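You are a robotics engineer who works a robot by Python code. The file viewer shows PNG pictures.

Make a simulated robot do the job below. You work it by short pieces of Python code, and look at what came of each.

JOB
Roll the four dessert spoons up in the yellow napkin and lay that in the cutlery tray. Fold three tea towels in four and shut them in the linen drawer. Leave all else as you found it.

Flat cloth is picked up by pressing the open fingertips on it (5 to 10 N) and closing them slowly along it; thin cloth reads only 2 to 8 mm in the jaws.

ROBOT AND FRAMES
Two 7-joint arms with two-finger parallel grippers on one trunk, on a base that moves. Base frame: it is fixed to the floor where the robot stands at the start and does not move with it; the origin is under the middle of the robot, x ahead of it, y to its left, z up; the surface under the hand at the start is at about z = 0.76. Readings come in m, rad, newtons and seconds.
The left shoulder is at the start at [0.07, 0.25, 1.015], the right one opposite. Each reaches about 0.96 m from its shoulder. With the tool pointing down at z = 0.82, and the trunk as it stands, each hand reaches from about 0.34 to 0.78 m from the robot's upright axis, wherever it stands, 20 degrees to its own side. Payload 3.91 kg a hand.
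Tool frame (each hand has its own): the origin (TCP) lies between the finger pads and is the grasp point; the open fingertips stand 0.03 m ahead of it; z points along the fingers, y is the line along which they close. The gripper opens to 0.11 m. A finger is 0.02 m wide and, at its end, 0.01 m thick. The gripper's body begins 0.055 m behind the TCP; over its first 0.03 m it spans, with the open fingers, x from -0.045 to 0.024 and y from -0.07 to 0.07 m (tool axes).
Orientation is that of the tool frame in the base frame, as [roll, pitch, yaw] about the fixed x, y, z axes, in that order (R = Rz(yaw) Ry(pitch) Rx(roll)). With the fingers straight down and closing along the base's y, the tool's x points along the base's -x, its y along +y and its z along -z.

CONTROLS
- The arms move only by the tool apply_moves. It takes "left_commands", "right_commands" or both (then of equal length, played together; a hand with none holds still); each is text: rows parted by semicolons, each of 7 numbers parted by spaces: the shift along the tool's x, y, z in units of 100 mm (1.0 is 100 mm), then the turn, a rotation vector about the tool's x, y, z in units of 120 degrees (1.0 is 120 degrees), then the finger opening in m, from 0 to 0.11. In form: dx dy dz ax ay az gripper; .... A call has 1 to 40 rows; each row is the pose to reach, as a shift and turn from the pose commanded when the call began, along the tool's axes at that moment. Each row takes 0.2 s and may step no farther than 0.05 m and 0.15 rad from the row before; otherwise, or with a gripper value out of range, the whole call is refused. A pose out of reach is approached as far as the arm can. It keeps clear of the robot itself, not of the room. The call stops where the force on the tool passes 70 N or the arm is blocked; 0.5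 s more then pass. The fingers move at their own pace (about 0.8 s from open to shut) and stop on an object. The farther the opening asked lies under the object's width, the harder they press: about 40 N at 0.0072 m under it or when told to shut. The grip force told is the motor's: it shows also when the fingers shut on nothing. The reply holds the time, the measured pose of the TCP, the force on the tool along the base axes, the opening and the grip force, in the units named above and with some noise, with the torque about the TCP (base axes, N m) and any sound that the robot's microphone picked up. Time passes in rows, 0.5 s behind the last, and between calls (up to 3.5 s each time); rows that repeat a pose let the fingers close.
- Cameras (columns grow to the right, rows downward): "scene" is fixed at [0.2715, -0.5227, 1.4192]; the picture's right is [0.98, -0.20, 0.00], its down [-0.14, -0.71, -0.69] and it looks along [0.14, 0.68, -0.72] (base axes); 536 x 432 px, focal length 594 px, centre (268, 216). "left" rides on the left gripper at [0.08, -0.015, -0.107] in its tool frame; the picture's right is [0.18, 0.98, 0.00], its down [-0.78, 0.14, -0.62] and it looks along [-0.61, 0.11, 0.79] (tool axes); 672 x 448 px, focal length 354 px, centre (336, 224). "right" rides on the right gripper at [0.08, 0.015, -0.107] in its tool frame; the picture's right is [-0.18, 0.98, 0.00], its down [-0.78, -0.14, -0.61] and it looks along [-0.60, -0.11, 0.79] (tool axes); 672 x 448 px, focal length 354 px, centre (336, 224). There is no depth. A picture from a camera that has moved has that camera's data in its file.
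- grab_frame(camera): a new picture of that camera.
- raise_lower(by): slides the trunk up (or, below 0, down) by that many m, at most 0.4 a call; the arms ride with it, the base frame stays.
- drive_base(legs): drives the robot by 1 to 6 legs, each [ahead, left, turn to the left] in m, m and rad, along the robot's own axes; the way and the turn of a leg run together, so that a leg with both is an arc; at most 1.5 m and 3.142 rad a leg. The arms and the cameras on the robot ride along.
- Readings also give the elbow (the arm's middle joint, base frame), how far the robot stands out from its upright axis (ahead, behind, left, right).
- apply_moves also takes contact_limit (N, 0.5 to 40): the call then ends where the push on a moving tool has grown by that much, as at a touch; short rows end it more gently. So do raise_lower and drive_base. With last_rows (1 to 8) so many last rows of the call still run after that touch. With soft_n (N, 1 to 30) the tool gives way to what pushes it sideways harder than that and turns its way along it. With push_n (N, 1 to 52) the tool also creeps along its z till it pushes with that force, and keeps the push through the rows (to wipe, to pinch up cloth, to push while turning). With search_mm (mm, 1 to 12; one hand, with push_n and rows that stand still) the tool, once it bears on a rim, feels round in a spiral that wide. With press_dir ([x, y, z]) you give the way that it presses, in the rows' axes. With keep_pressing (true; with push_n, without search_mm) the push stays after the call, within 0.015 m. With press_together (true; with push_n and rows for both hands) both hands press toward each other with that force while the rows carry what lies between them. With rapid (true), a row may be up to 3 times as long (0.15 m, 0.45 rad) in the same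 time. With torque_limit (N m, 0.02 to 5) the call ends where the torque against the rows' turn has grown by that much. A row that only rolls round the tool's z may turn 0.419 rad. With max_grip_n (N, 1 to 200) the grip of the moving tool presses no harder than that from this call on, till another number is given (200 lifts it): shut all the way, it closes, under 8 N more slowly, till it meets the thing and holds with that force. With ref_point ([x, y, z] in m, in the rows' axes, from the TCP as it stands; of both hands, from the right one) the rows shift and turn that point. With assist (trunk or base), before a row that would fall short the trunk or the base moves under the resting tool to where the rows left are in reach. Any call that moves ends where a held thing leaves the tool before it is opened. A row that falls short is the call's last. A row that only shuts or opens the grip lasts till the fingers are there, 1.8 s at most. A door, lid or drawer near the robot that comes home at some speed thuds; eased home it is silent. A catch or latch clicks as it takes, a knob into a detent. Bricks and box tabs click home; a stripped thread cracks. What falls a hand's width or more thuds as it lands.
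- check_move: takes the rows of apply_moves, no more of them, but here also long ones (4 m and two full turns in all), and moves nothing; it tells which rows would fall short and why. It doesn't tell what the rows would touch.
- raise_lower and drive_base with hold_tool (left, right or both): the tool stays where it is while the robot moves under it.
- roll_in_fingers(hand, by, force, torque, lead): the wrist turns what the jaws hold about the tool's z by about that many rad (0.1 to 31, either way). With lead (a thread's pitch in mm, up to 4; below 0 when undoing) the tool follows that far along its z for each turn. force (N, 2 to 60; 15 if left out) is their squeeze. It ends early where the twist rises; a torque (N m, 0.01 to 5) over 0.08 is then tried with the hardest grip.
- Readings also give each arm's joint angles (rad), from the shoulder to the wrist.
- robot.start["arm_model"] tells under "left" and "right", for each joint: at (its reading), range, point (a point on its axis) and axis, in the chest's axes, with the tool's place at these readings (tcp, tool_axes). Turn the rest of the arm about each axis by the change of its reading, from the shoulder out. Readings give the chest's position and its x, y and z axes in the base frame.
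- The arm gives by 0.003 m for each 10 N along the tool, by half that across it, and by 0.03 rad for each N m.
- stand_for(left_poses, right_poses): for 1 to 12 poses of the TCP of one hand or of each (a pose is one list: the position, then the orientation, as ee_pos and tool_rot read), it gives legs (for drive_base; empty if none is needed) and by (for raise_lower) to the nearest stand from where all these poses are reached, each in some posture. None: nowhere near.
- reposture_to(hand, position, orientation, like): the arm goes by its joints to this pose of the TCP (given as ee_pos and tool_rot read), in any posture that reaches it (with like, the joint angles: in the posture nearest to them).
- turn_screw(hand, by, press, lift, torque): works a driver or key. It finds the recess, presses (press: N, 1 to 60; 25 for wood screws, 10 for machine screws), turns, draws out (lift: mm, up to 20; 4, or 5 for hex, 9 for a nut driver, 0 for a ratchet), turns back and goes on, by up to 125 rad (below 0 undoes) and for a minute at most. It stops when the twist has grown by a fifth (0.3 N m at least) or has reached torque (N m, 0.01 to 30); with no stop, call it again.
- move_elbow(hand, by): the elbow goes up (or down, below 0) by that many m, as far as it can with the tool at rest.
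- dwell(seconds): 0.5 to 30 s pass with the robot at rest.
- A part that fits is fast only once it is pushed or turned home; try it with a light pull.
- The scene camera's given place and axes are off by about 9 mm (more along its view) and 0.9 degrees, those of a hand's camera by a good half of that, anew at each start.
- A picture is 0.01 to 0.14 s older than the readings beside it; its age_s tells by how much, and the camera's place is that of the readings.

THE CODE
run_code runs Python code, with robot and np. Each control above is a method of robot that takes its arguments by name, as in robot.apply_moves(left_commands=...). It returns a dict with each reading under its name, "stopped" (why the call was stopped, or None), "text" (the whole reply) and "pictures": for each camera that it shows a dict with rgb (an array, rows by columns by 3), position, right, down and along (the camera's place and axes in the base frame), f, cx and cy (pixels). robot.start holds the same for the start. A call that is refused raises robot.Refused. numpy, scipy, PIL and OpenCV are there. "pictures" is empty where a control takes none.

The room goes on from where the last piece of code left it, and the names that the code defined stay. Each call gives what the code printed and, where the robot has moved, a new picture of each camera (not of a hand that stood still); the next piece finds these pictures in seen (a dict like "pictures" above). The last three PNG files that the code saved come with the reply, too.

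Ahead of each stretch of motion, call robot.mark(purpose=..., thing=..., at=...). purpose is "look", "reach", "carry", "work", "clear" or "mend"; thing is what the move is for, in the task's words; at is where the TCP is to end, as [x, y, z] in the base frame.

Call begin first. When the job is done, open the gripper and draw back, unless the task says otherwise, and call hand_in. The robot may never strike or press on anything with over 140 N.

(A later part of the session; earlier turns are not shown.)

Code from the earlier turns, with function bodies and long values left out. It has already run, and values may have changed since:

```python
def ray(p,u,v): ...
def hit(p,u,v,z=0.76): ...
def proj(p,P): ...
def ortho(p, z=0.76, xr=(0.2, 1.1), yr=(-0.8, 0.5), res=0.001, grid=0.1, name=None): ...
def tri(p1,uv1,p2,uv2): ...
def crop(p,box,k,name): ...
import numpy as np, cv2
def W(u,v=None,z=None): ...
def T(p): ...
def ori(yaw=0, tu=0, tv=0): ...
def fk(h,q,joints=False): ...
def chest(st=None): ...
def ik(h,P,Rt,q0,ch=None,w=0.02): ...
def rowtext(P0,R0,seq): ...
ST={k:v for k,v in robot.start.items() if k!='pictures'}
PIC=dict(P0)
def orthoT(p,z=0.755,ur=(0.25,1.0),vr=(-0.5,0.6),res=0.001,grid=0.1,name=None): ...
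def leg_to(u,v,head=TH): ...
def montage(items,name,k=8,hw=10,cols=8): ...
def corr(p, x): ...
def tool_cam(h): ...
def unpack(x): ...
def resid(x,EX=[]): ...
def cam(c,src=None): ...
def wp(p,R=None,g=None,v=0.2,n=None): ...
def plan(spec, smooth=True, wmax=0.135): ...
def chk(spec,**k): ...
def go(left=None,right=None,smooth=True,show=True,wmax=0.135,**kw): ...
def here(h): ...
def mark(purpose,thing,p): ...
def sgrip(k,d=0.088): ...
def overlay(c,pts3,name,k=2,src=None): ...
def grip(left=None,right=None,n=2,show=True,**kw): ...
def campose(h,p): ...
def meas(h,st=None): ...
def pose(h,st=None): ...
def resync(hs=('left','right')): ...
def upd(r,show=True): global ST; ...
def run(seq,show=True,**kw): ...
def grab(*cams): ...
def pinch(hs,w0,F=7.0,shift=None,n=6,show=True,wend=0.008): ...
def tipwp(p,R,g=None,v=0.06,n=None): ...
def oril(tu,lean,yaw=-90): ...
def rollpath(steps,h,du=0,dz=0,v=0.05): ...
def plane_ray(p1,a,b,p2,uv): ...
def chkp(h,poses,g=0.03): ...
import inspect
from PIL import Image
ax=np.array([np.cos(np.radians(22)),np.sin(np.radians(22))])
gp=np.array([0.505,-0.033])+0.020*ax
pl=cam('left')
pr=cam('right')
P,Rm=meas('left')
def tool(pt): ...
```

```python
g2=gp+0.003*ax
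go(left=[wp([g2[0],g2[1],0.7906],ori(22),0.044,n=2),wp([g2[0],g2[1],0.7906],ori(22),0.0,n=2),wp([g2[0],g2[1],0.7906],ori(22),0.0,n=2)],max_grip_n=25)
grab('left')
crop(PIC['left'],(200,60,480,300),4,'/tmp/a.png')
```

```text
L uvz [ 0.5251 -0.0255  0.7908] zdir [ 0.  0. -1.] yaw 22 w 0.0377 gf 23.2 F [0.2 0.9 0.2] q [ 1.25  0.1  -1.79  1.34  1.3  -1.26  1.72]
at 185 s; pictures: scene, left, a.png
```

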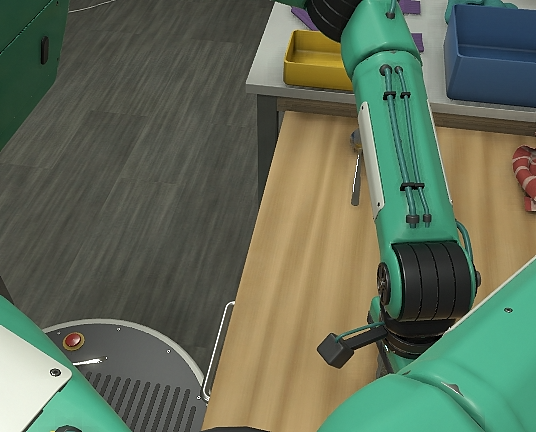

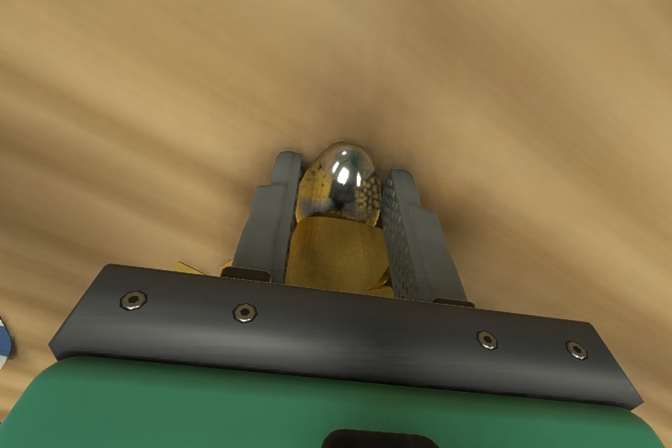

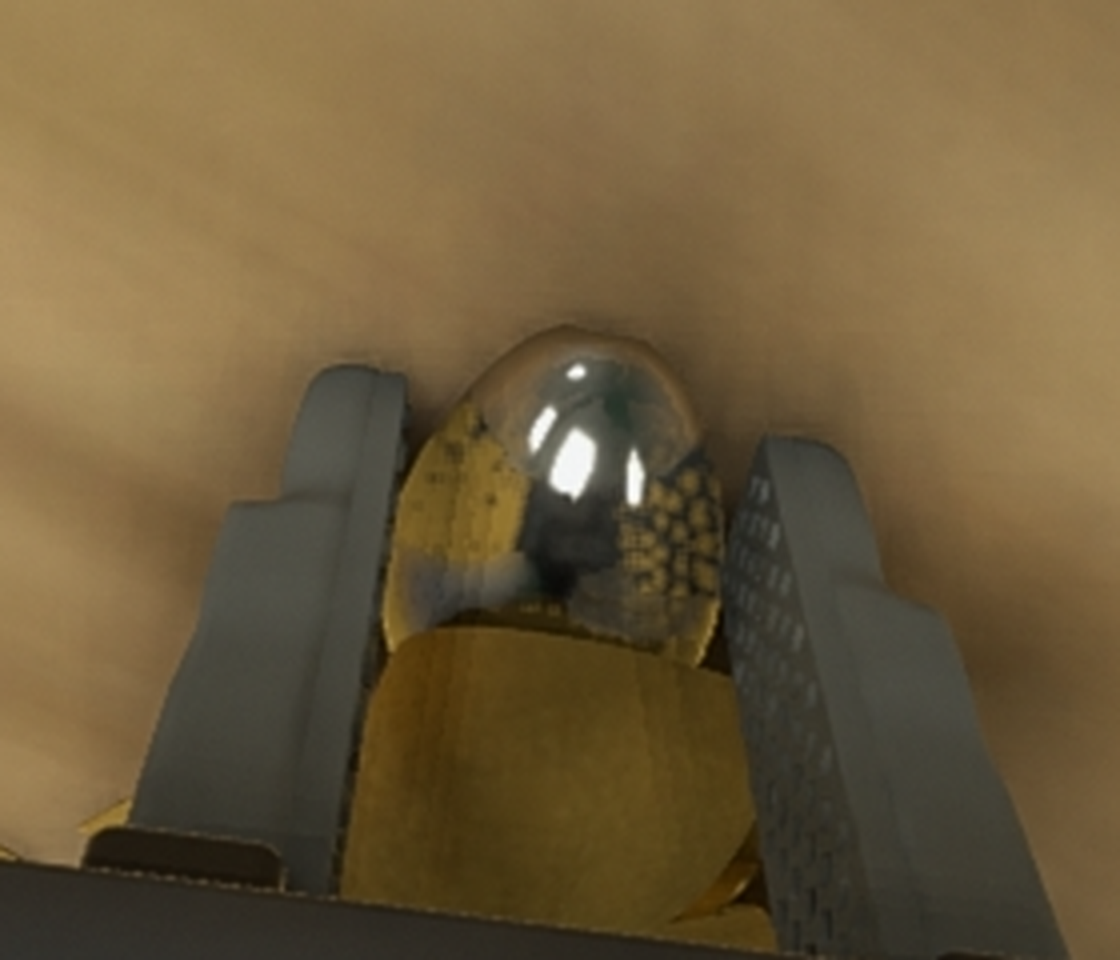

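```python
mark('mend','dessert spoon caught in the napkin',[0.54,0.12,0.803])
L=[wp([0.526,-0.02,0.801],ori(12),v=0.05),wp([0.53,0.03,0.803],ori(-30),v=0.1),wp([0.535,0.08,0.803],ori(-62),v=0.1),wp([0.54,0.12,0.803],ori(-90),v=0.1)]
Rr=[wp([0.703,-0.063,0.92],ori(-90,15),v=0.1),wp([0.69,-0.078,0.915],ori(-90,12),v=0.1),wp([0.635,-0.11,0.905],ori(-90,6),v=0.1),wp([0.55,-0.12,0.895],ori(-90,0),v=0.1)]
chk({'left':L,'right':Rr},wmax=0.11)
```

```text
20 rows: every row is in reach
at 185 s; pictures: scene
```

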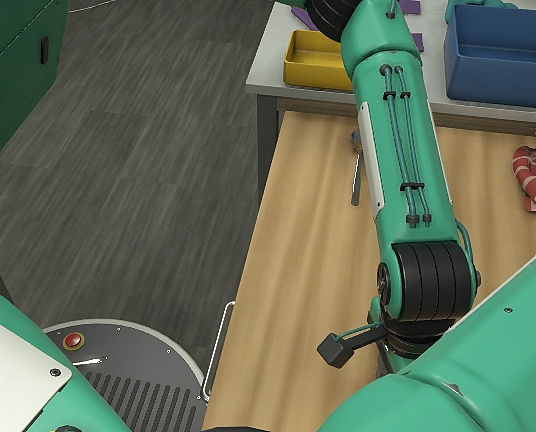

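```python
go(left=L,right=Rr,wmax=0.11)
grab('left','right','scene')
```

```text
L uvz [0.5419 0.1194 0.8039] zdir [-0. -0. -1.] yaw -90 w 0.0377 gf 23.2 F [-0.1 -0.6 -0.3] q [ 1.39  0.4  -1.95  1.56  1.39 -1.12 -0.33]
R uvz [ 0.5497 -0.1216  0.8955] zdir [-0.  0. -1.] yaw -90 w 0.0023 gf 39.5 F [-0.7  0.4 -0.3] q [ 1.27  0.64 -1.54  1.71 -1.83  1.45 -0.5 ]
at 190 s; pictures: scene, right, left
```

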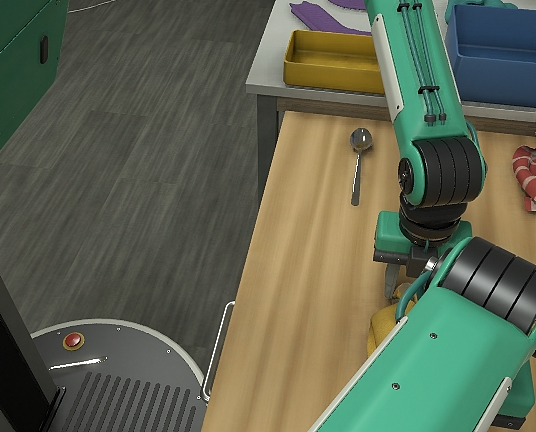

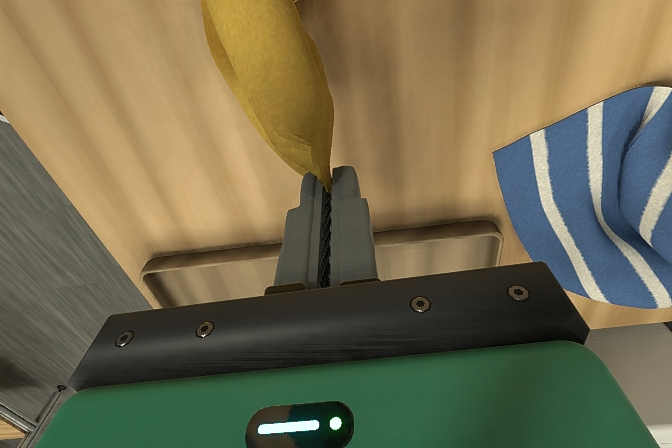

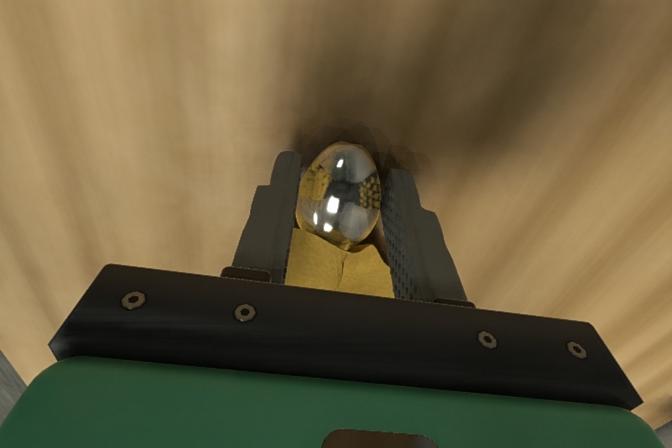

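```python
mark('mend','dessert spoon caught in the napkin',[0.54,0.26,0.803])
L=[wp([0.54,0.15,0.803],ori(-90),v=0.05),wp([0.54,0.25,0.803],ori(-90),v=0.05)]
Rr=[wp([0.545,-0.12,0.85],ori(-90,0),v=0.06),wp([0.54,-0.125,0.825],ori(-90,0),v=0.05)]
r=go(left=L,right=Rr,contact_limit=6)
print(r['stopped'])
grab('left','right','scene')
```

```text
L uvz [0.5398 0.2504 0.8015] zdir [-0. -0. -1.] yaw -90 w 0.0377 gf 23.5 F [ 0.8 -1.3 -1. ] q [ 1.41  0.67 -1.99  1.65  1.38 -1.07 -0.51]
R uvz [ 0.5411 -0.1246  0.8248] zdir [-0.  0. -1.] yaw -90 w 0.0023 gf 40.5 F [0.5 0.6 0.5] q [ 1.17  0.63 -1.59  1.65 -1.92  1.35 -0.51]
None
at 196 s; pictures: scene, right, left
```

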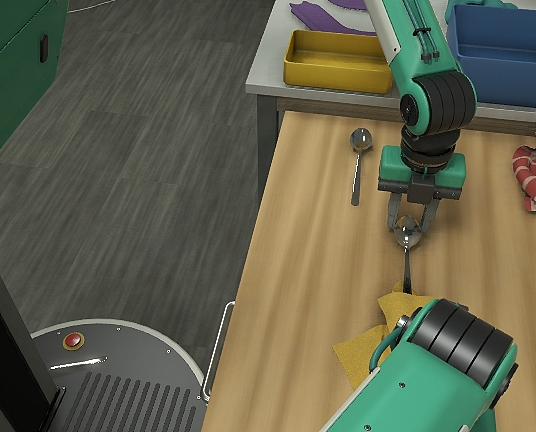

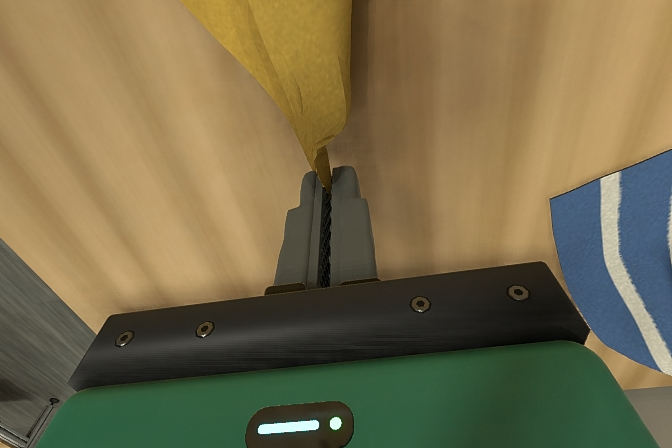

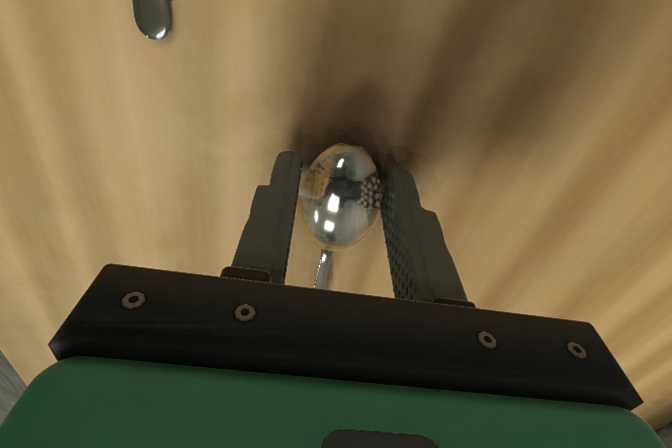

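```python
mark('mend','dessert spoon caught in the napkin',[0.54,0.33,0.803])
r=go(left=[wp([0.54,0.33,0.803],ori(-90),v=0.05)],contact_limit=6)
print(r['stopped'])
grab('left','right','scene')
crop(PIC['scene'],(300,140,536,432),3,'/tmp/a.png')
```

```text
STOPPED: stopped in row 4 (left hand): the force on the tool changed by as much as was asked; the commanded pose now lies on the row's line, as far along as the tool got
  > stopped in row 4 (left hand): the force on the tool changed by as much as was asked; the commanded pose now lies on the row's line, as far along as the tool got
L uvz [0.5395 0.2775 0.8043] zdir [ 0.   -0.01 -1.  ] yaw -90 w 0.0368 gf 23.9 F [-0.6 -4.2  0.5] q [ 1.41  0.72 -1.98  1.66  1.38 -1.06 -0.56]
stopped in row 4 (left hand): the force on the tool changed by as much as was asked; the commanded pose now lies on the row's line, as far along as the tool got
at 198 s; pictures: scene, right, left, a.png
```

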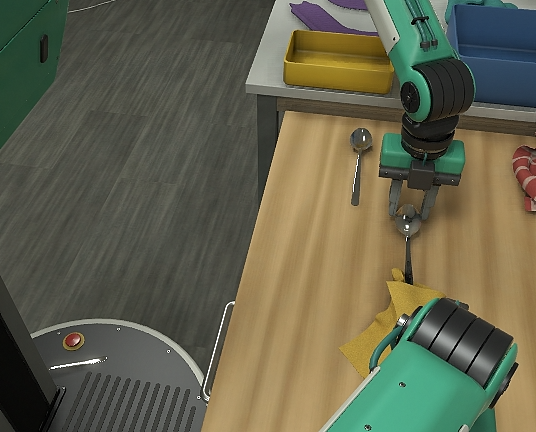

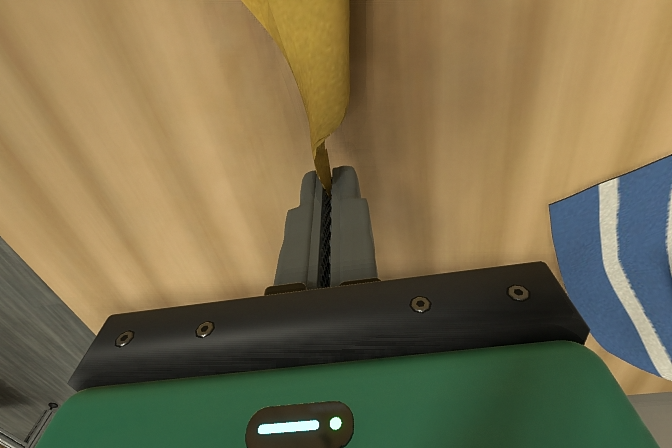

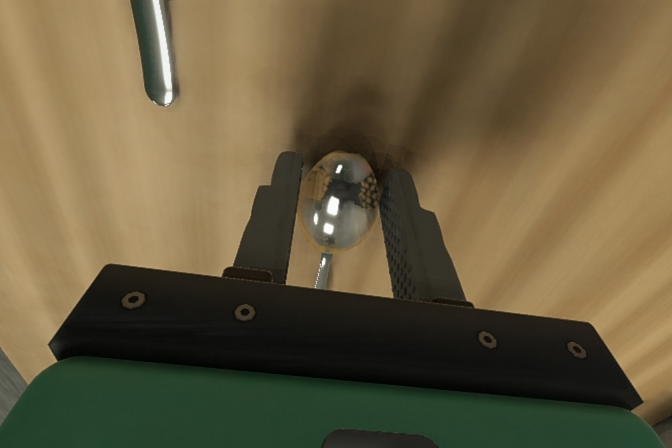

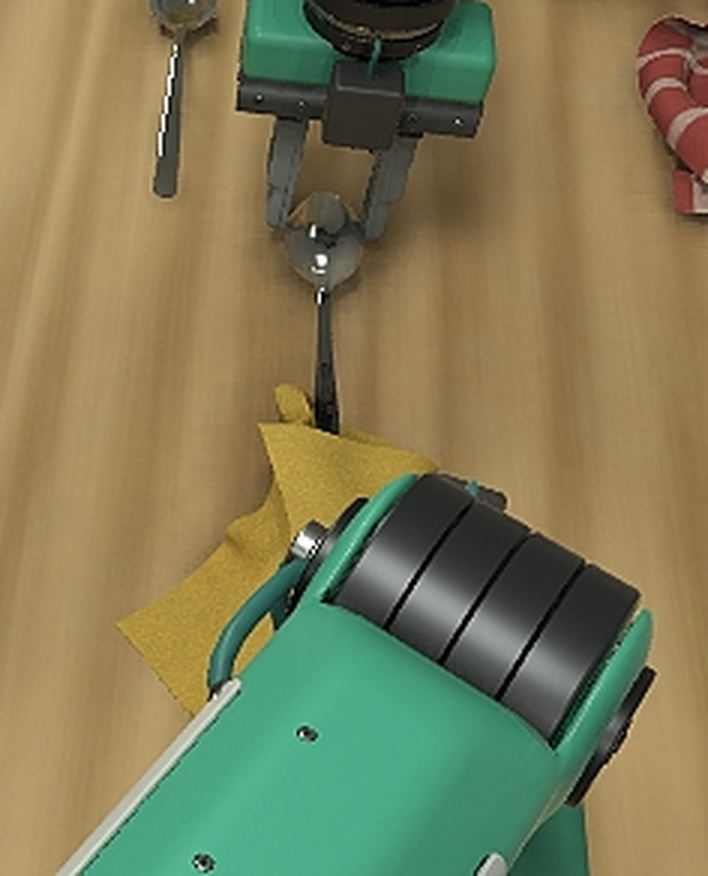

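```python
mark('mend','dessert spoon caught in the napkin',[0.54,0.203,0.794])
go(left=[wp([0.54,0.263,0.7925],ori(-90),v=0.04),wp([0.54,0.263,0.7925],ori(-90),0.056,n=3),wp([0.54,0.205,0.794],ori(-90),0.056,v=0.1)],max_grip_n=200)
grab('left','scene')
pl=cam('left')
orthoT(pl,z=0.772,ur=(0.48,0.60),vr=(0.12,0.32),res=0.0002,grid=0.02,name='/tmp/o.png')
```

```text
L uvz [0.5399 0.2048 0.7926] zdir [-0.    0.01 -1.  ] yaw -90 w 0.0561 gf 0.0 F [ 0.2 -0.7 -0.3] q [ 1.38  0.56 -1.97  1.61  1.36 -1.09 -0.43]
at 200 s; pictures: scene, left, o.png
```

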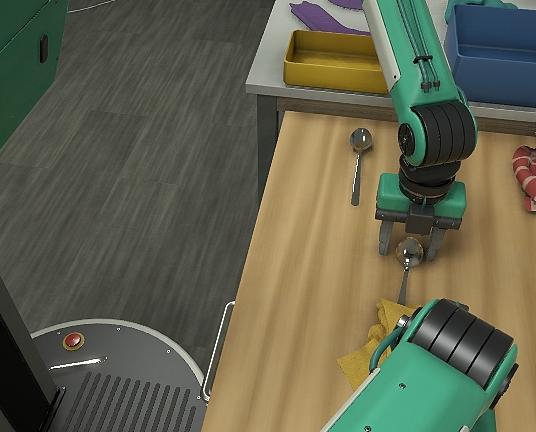

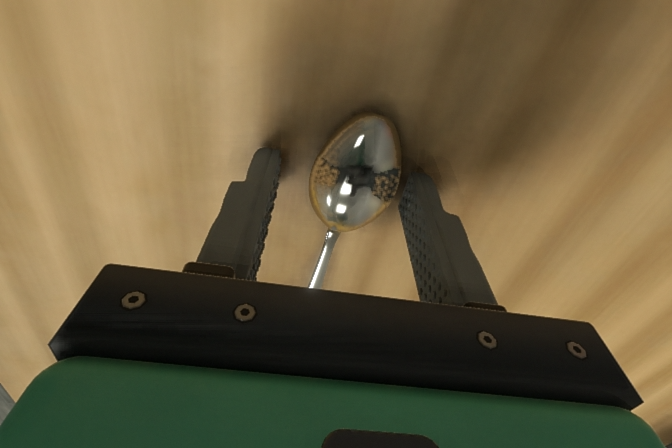

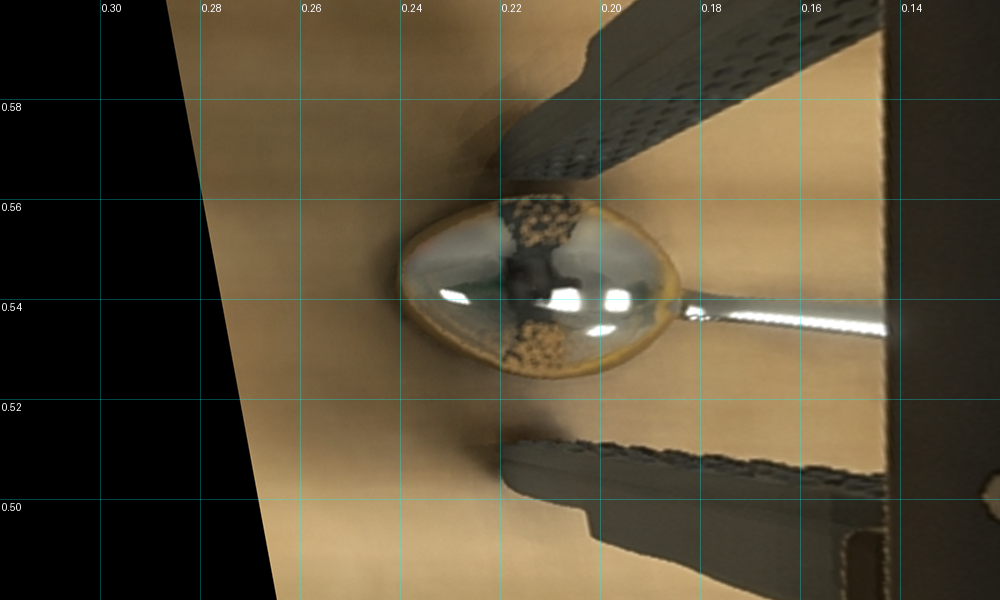

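```python
mark('mend','dessert spoon caught in the napkin',[0.538,0.163,0.7925])
go(left=[wp([0.541,0.163,0.7925],ori(-90),0.054,v=0.1),wp([0.539,0.163,0.7925],ori(-90),0.012,n=3),wp([0.539,0.163,0.7925],ori(-90),0.0,n=1),wp([0.539,0.163,0.7925],ori(-90),0.0,n=2)])
grab('left')
crop(PIC['left'],(200,20,480,300),3,'/tmp/a.png')
if 0.003<ST['left_grip_width']<0.009:
    r=go(left=[wp([0.54,0.175,0.806],ori(-90),v=0.05),wp([0.54,0.205,0.81],ori(-90),v=0.06)],show=False)
    r=go(left=[wp([0.54,0.30,0.81],ori(-90),v=0.05)],contact_limit=15)
    grab('left','scene','right')
    crop(PIC['scene'],(300,140,536,432),3,'/tmp/b.png')
```

```text
L uvz [0.5397 0.1622 0.7911] zdir [-0.01  0.01 -1.  ] yaw -90 w 0.0055 gf 40.3 F [ 1.1 -1.3 -0.7] q [ 1.36  0.48 -1.95  1.58  1.36 -1.12 -0.39]
L uvz [0.5397 0.3007 0.8104] zdir [-0.    0.01 -1.  ] yaw -90 w 0.0053 gf 39.8 F [-0.8 -0.3  0.5] q [ 1.42  0.77 -1.97  1.67  1.38 -1.08 -0.6 ]
at 208 s; pictures: scene, left, a.png, b.png
```

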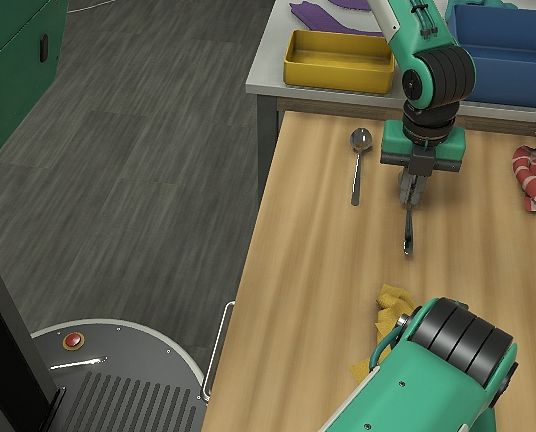

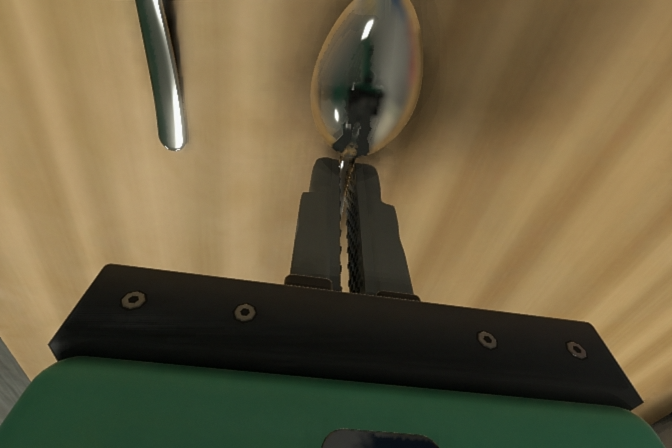

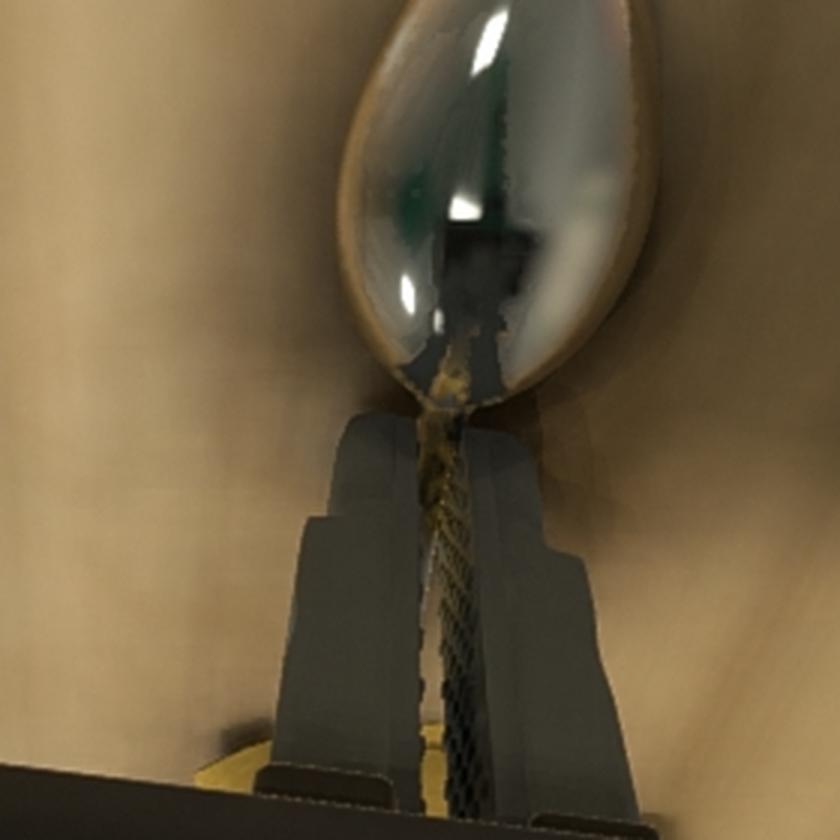

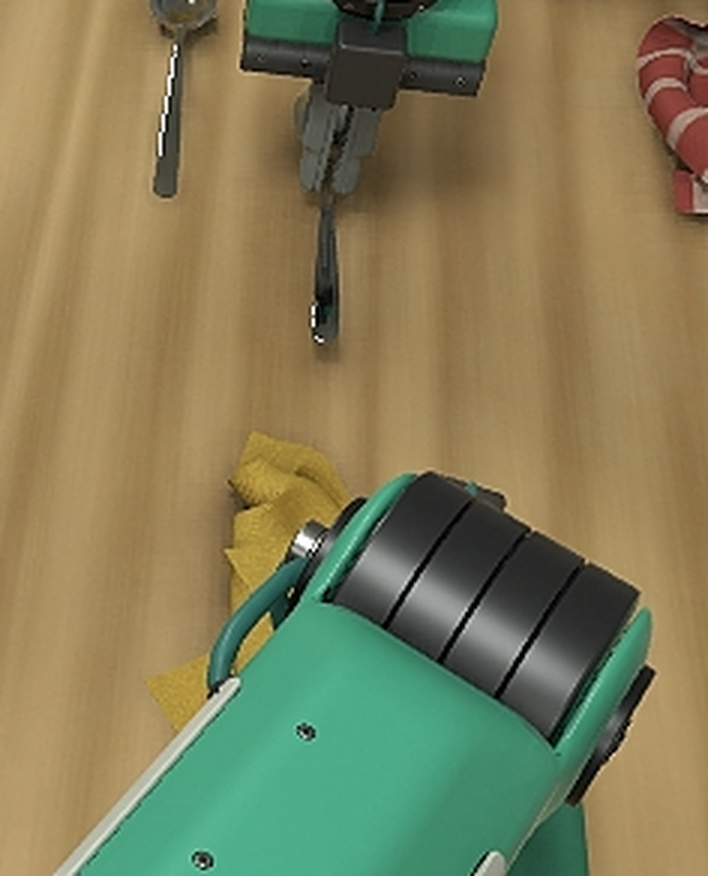

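```python
mark('carry','dessert spoon',[0.54,0.40,0.792])
go(left=[wp([0.54,0.385,0.808],ori(-90),v=0.15),wp([0.54,0.40,0.7922],ori(-90),v=0.05),wp([0.54,0.40,0.7922],ori(-90),0.012,n=2),wp([0.54,0.40,0.7922],ori(-90),0.024,n=1)],show=False)
mark('reach','yellow napkin',[0.52,0.16,0.93])
go(left=[wp([0.54,0.40,0.83],ori(-90),0.03,v=0.12),wp([0.52,0.17,0.94],ori(-90),0.054,v=0.2)])
grab('left','right','scene')
pl=cam('left'); P39=pl
orthoT(pl,z=0.765,ur=(0.36,0.72),vr=(-0.2,0.25),res=0.0005,grid=0.05,name='/tmp/o.png')
```

```text
L uvz [0.5212 0.1681 0.9403] zdir [-0.  0. -1.] yaw -90 w 0.0543 gf 0.1 F [0.4 0.1 0. ] q [ 1.59  0.59 -1.87  1.82  1.51 -1.29 -0.32]
at 213 s; pictures: scene, left, o.png
```

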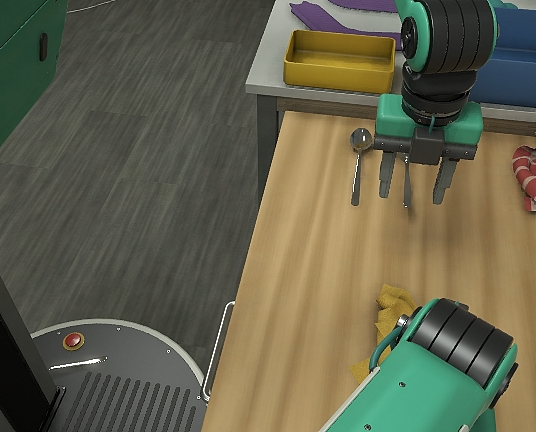

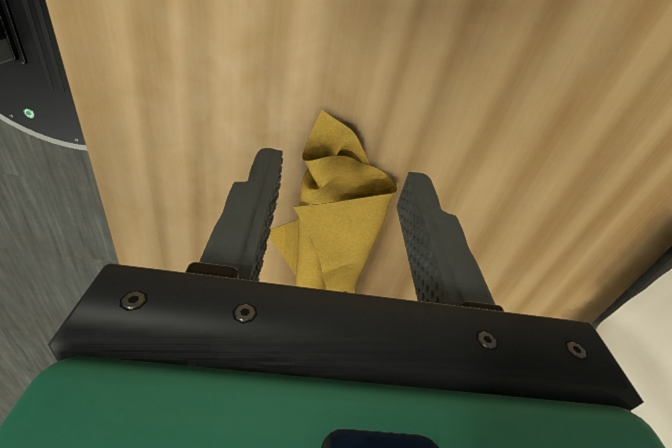

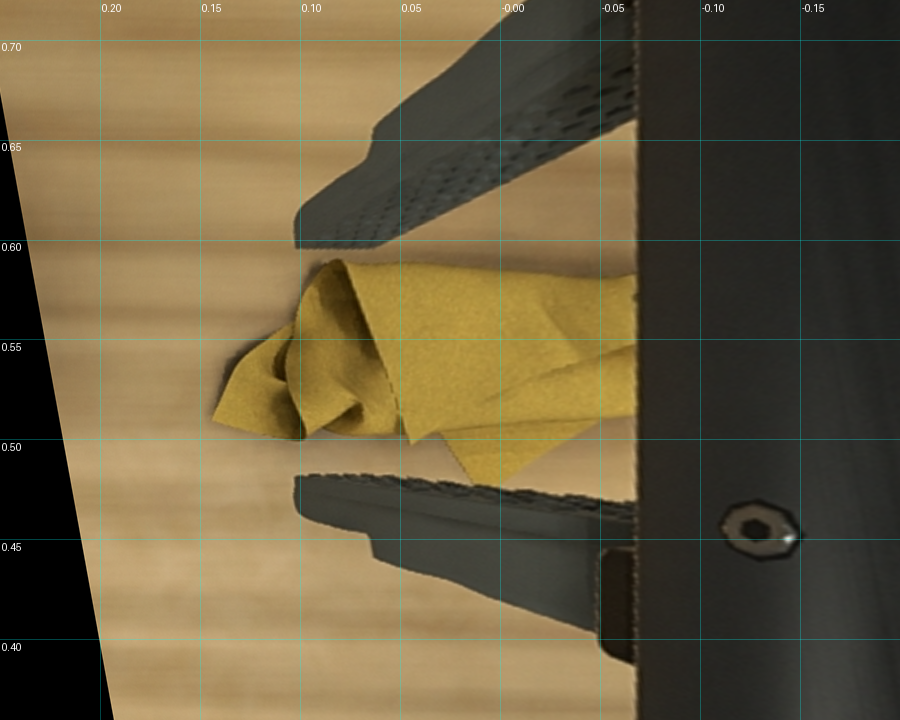

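```python
mark('reach','yellow napkin',[0.523,0.127,0.79])
go(left=[wp([0.523,0.135,0.83],ori(-90),0.056,v=0.15)])
grab('left'); pl=cam('left'); P40=pl
crop(pl,(200,60,480,300),4,'/tmp/a.png')
orthoT(pl,z=0.765,ur=(0.44,0.62),vr=(0.0,0.2),res=0.00025,grid=0.02,name='/tmp/o.png')
```

```text
L uvz [0.524  0.136  0.8295] zdir [ 0.  0. -1.] yaw -90 w 0.0551 gf 0.1 F [-0.4 -0.5 -0.4] q [ 1.42  0.46 -1.94  1.67  1.37 -1.15 -0.29]
at 215 s; pictures: scene, left, a.png, o.png
```

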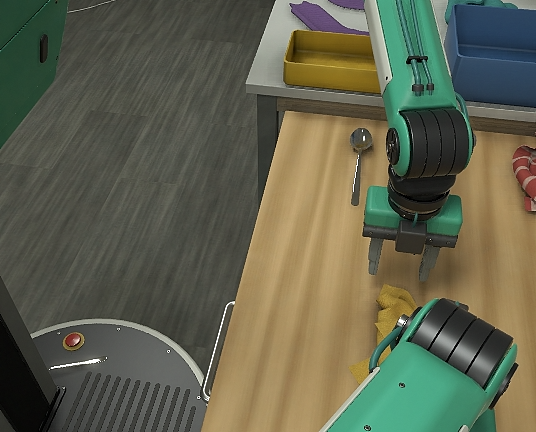

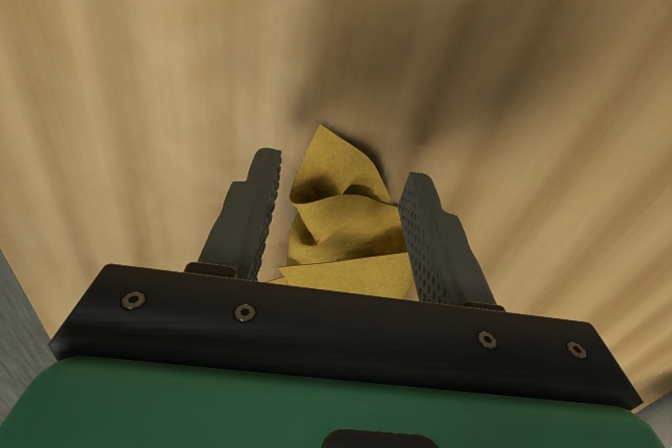

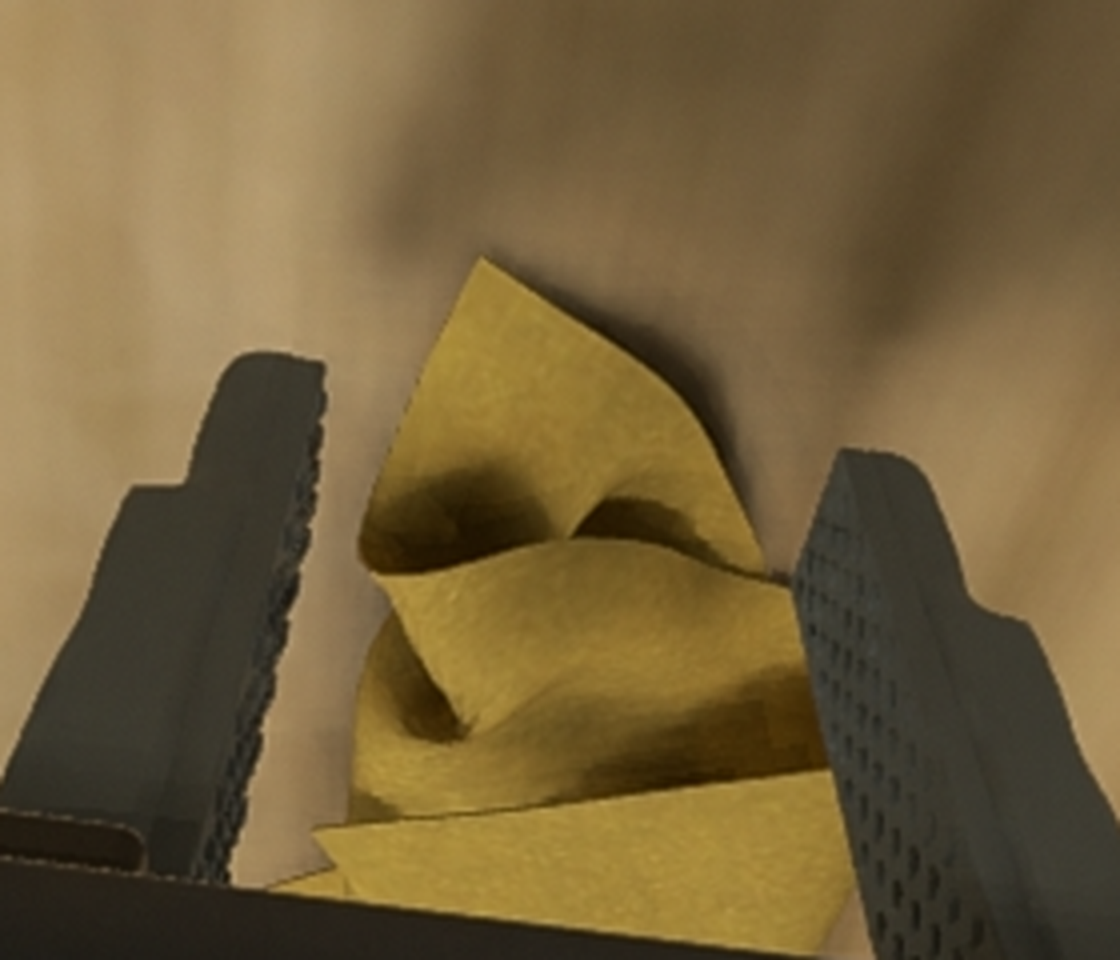

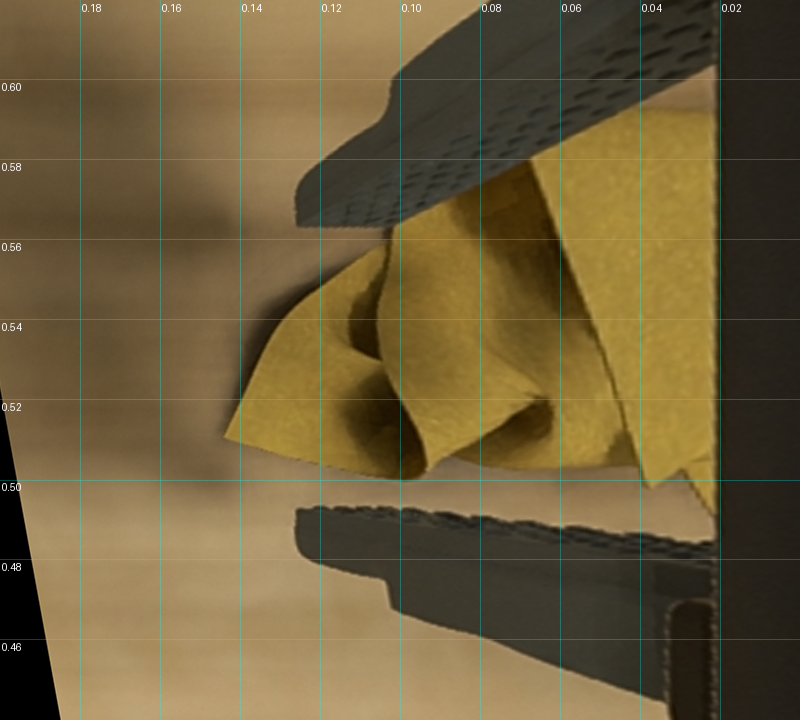

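```python
go(left=[wp([0.527,0.127,0.7935],ori(-90),0.056,v=0.08)],show=False)
pinch(['left'],0.056,F=5,n=5)
grab('left')
crop(PIC['left'],(200,60,480,300),3,'/tmp/a.png')
```

```text
L uvz [0.5261 0.1265 0.7897] zdir [-0. -0. -1.] yaw -90 w 0.0012 gf 35.3 F [1.7 0.5 4.5] q [ 1.37  0.41 -1.96  1.59  1.35 -1.1  -0.3 ]
at 220 s; pictures: scene, left, a.png
```

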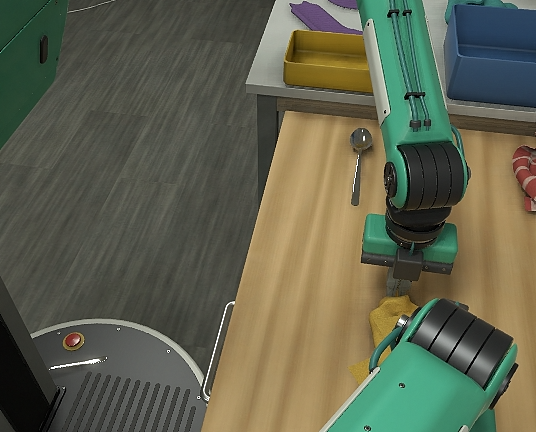

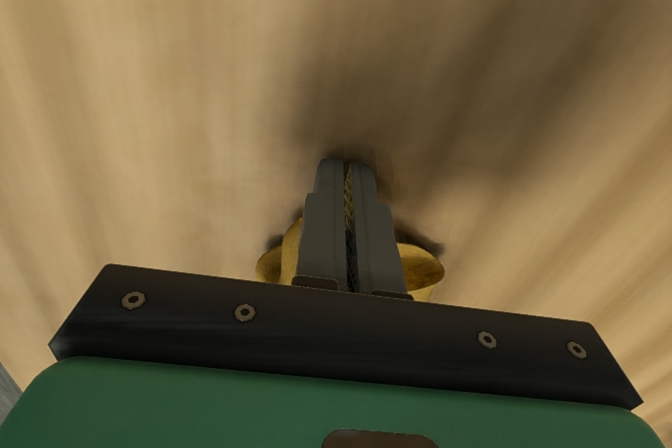

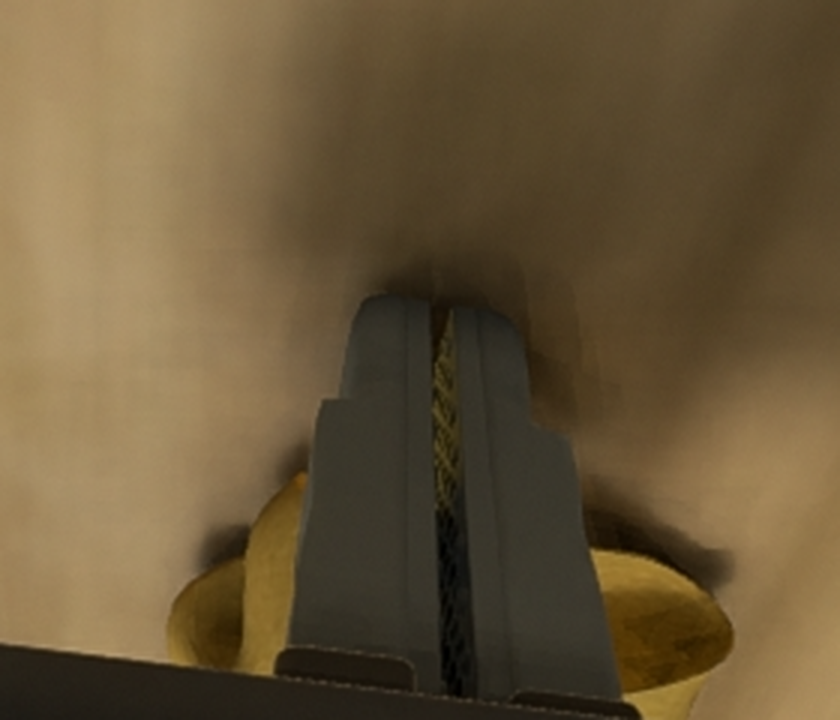

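```python
mark('work','yellow napkin',[0.52,0.12,1.17])
L=[wp([0.526,0.127,0.80],ori(-90),n=2),wp([0.524,0.12,0.90],ori(-90),v=0.2),wp([0.52,0.12,1.17],ori(-90),v=0.2)]
Rr=[wp([0.54,-0.125,0.825],ori(-90),0.04,n=2),wp([0.53,-0.16,0.88],ori(-90,0,15),0.06),wp([0.52,-0.13,0.97],ori(-90,0,70),0.06)]
chk({'left':L,'right':Rr})
go(left=L,right=Rr)
grab('left','right','scene')
crop(PIC['scene'],(300,0,536,400),3,'/tmp/a.png')
```

```text
13 rows: every row is in reach
L uvz [0.5193 0.1183 1.169 ] zdir [-0.  0. -1.] yaw -90 w 0.0012 gf 34.9 F [1.2 0.8 0. ] q [ 1.89  0.5  -1.64  1.77  1.86 -1.6  -0.31]
R uvz [ 0.5193 -0.127   0.9689] zdir [ 0.    0.94 -0.34] yaw -91 w 0.0599 gf 0.1 F [ 0.2  0.4 -0.5] q [ 0.77  0.95 -1.02  1.74 -0.84  0.92 -1.37]
at 224 s; pictures: scene, right, left, a.png
```

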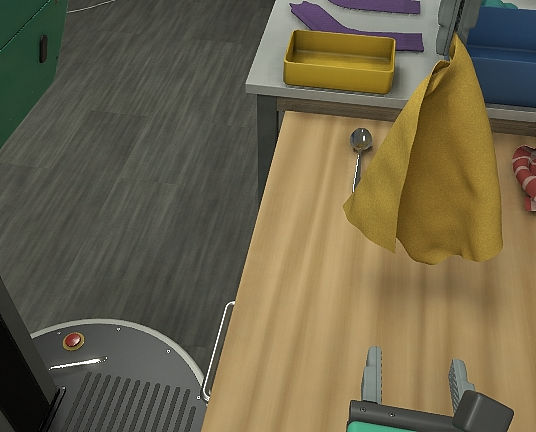

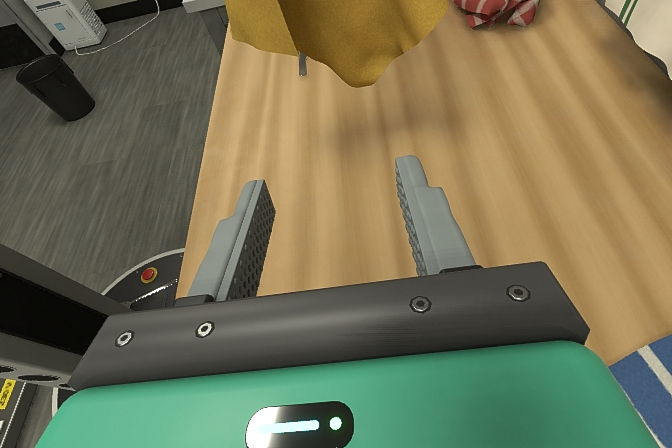

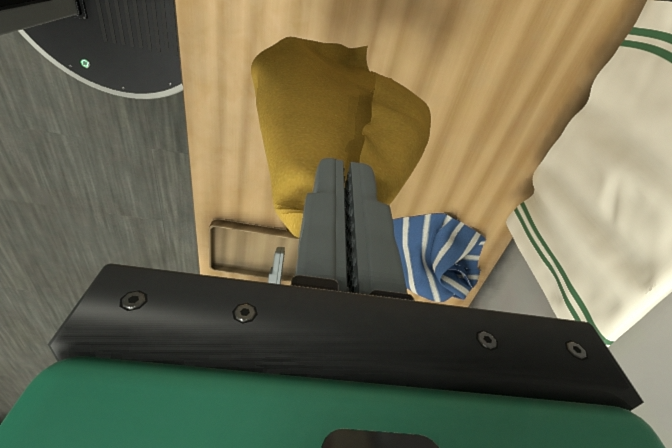

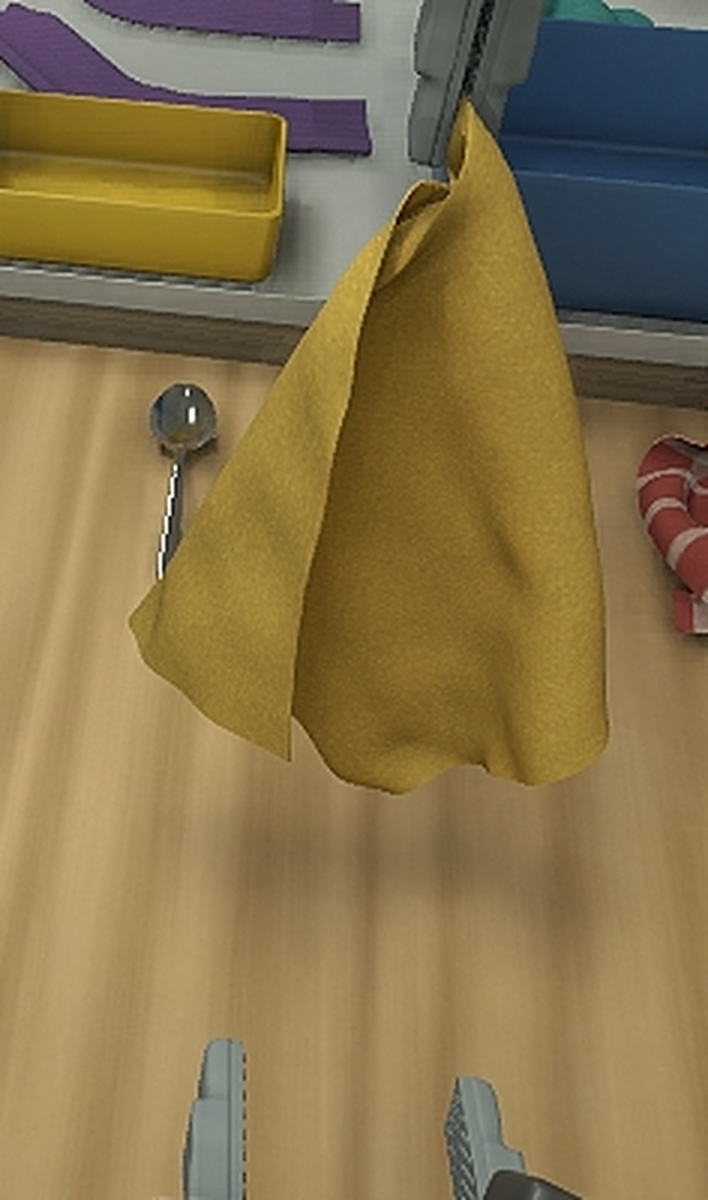

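```python
grab('left','right','scene')
ps=cam('scene'); pr=cam('right'); pl=cam('left'); P41=(ps,pr,pl)
crop(ps,(320,0,536,300),4,'/tmp/a.png')
crop(pr,(200,0,480,160),4,'/tmp/b.png')
crop(pl,(220,20,460,260),4,'/tmp/c.png')
```

```text
at 227 s; pictures: a.png, b.png, c.png
```

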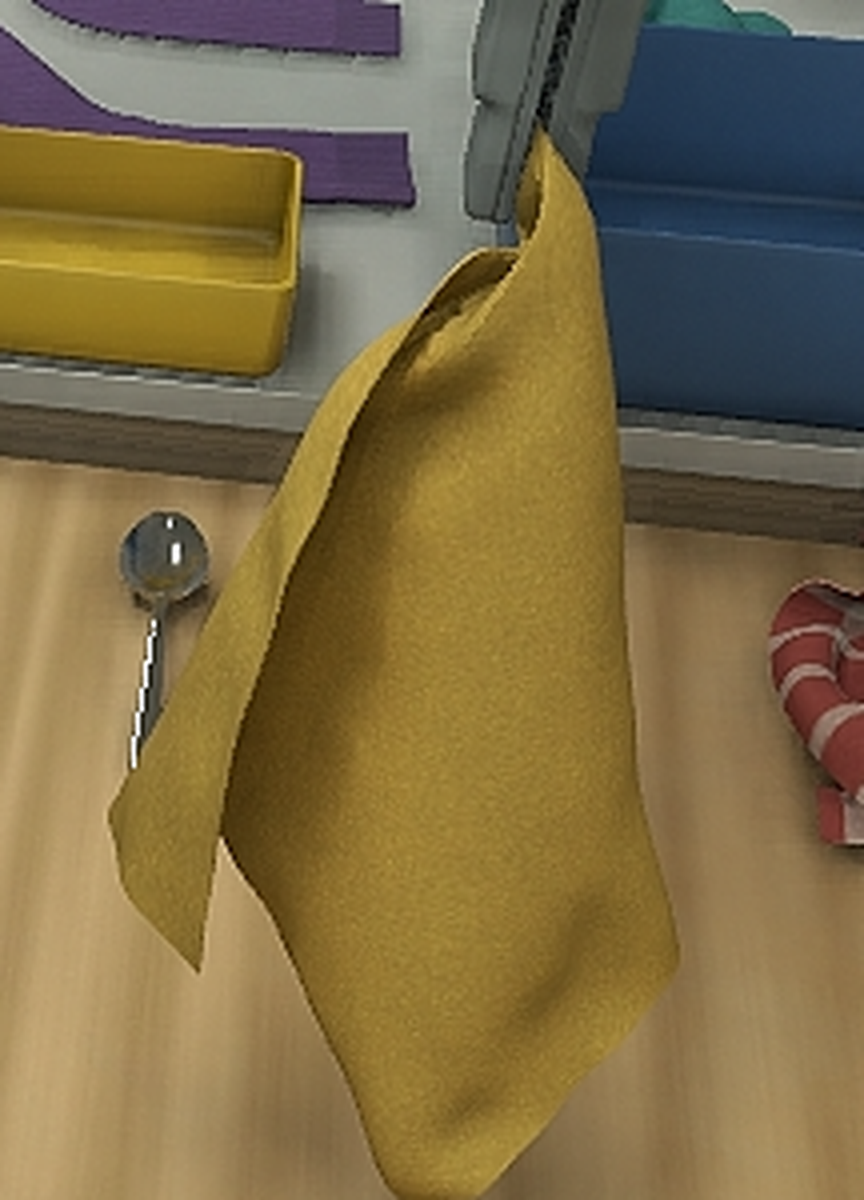

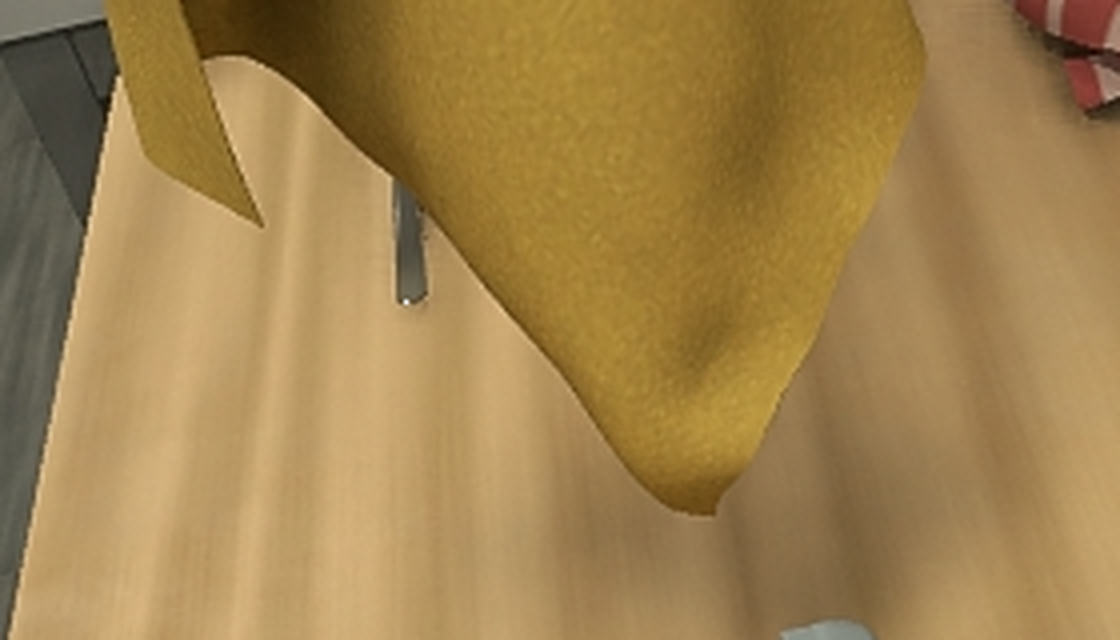

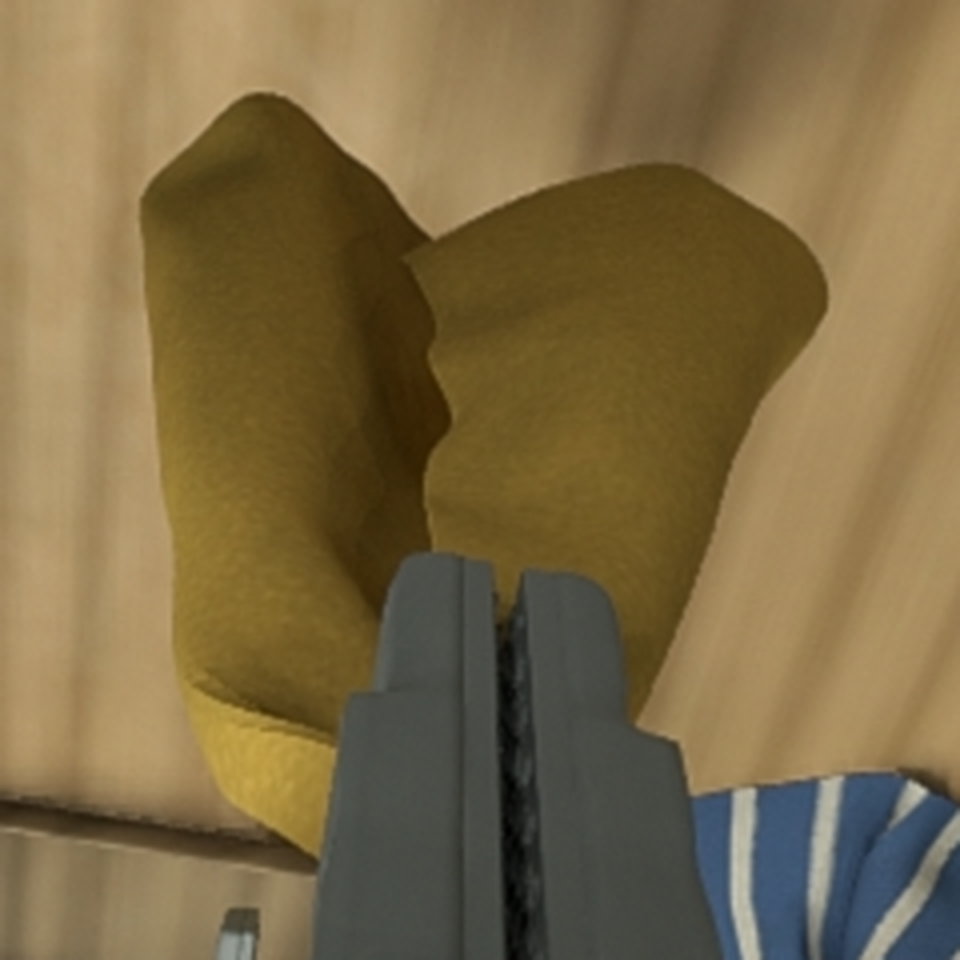

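```python
r_=tri(ps,(369.75,243.25),pr,(265.5,56.75)); print(r_, )
try: print(T(r_[0]))
except Exception: print(T(r_))
for a,b in [((349.5,222),(236.5,39))]:
    r_=tri(ps,a,pr,b); 
    try: print(T(r_[0]),r_[1])
    except Exception: print(T(r_))
grab('left','right','scene')
ps=cam('scene'); pr=cam('right'); pl=cam('left')
crop(ps,(320,0,536,320),3,'/tmp/a.png')
crop(pr,(200,0,480,160),4,'/tmp/b.png')
```

```text
(array([ 0.4582, -0.1284,  0.9426]), np.float64(0.0019603383923168806))
[0.4734 0.0485 0.9426]
[0.4497 0.0726 0.9472] 0.0007874873124833127
at 227 s; pictures: a.png, b.png
```

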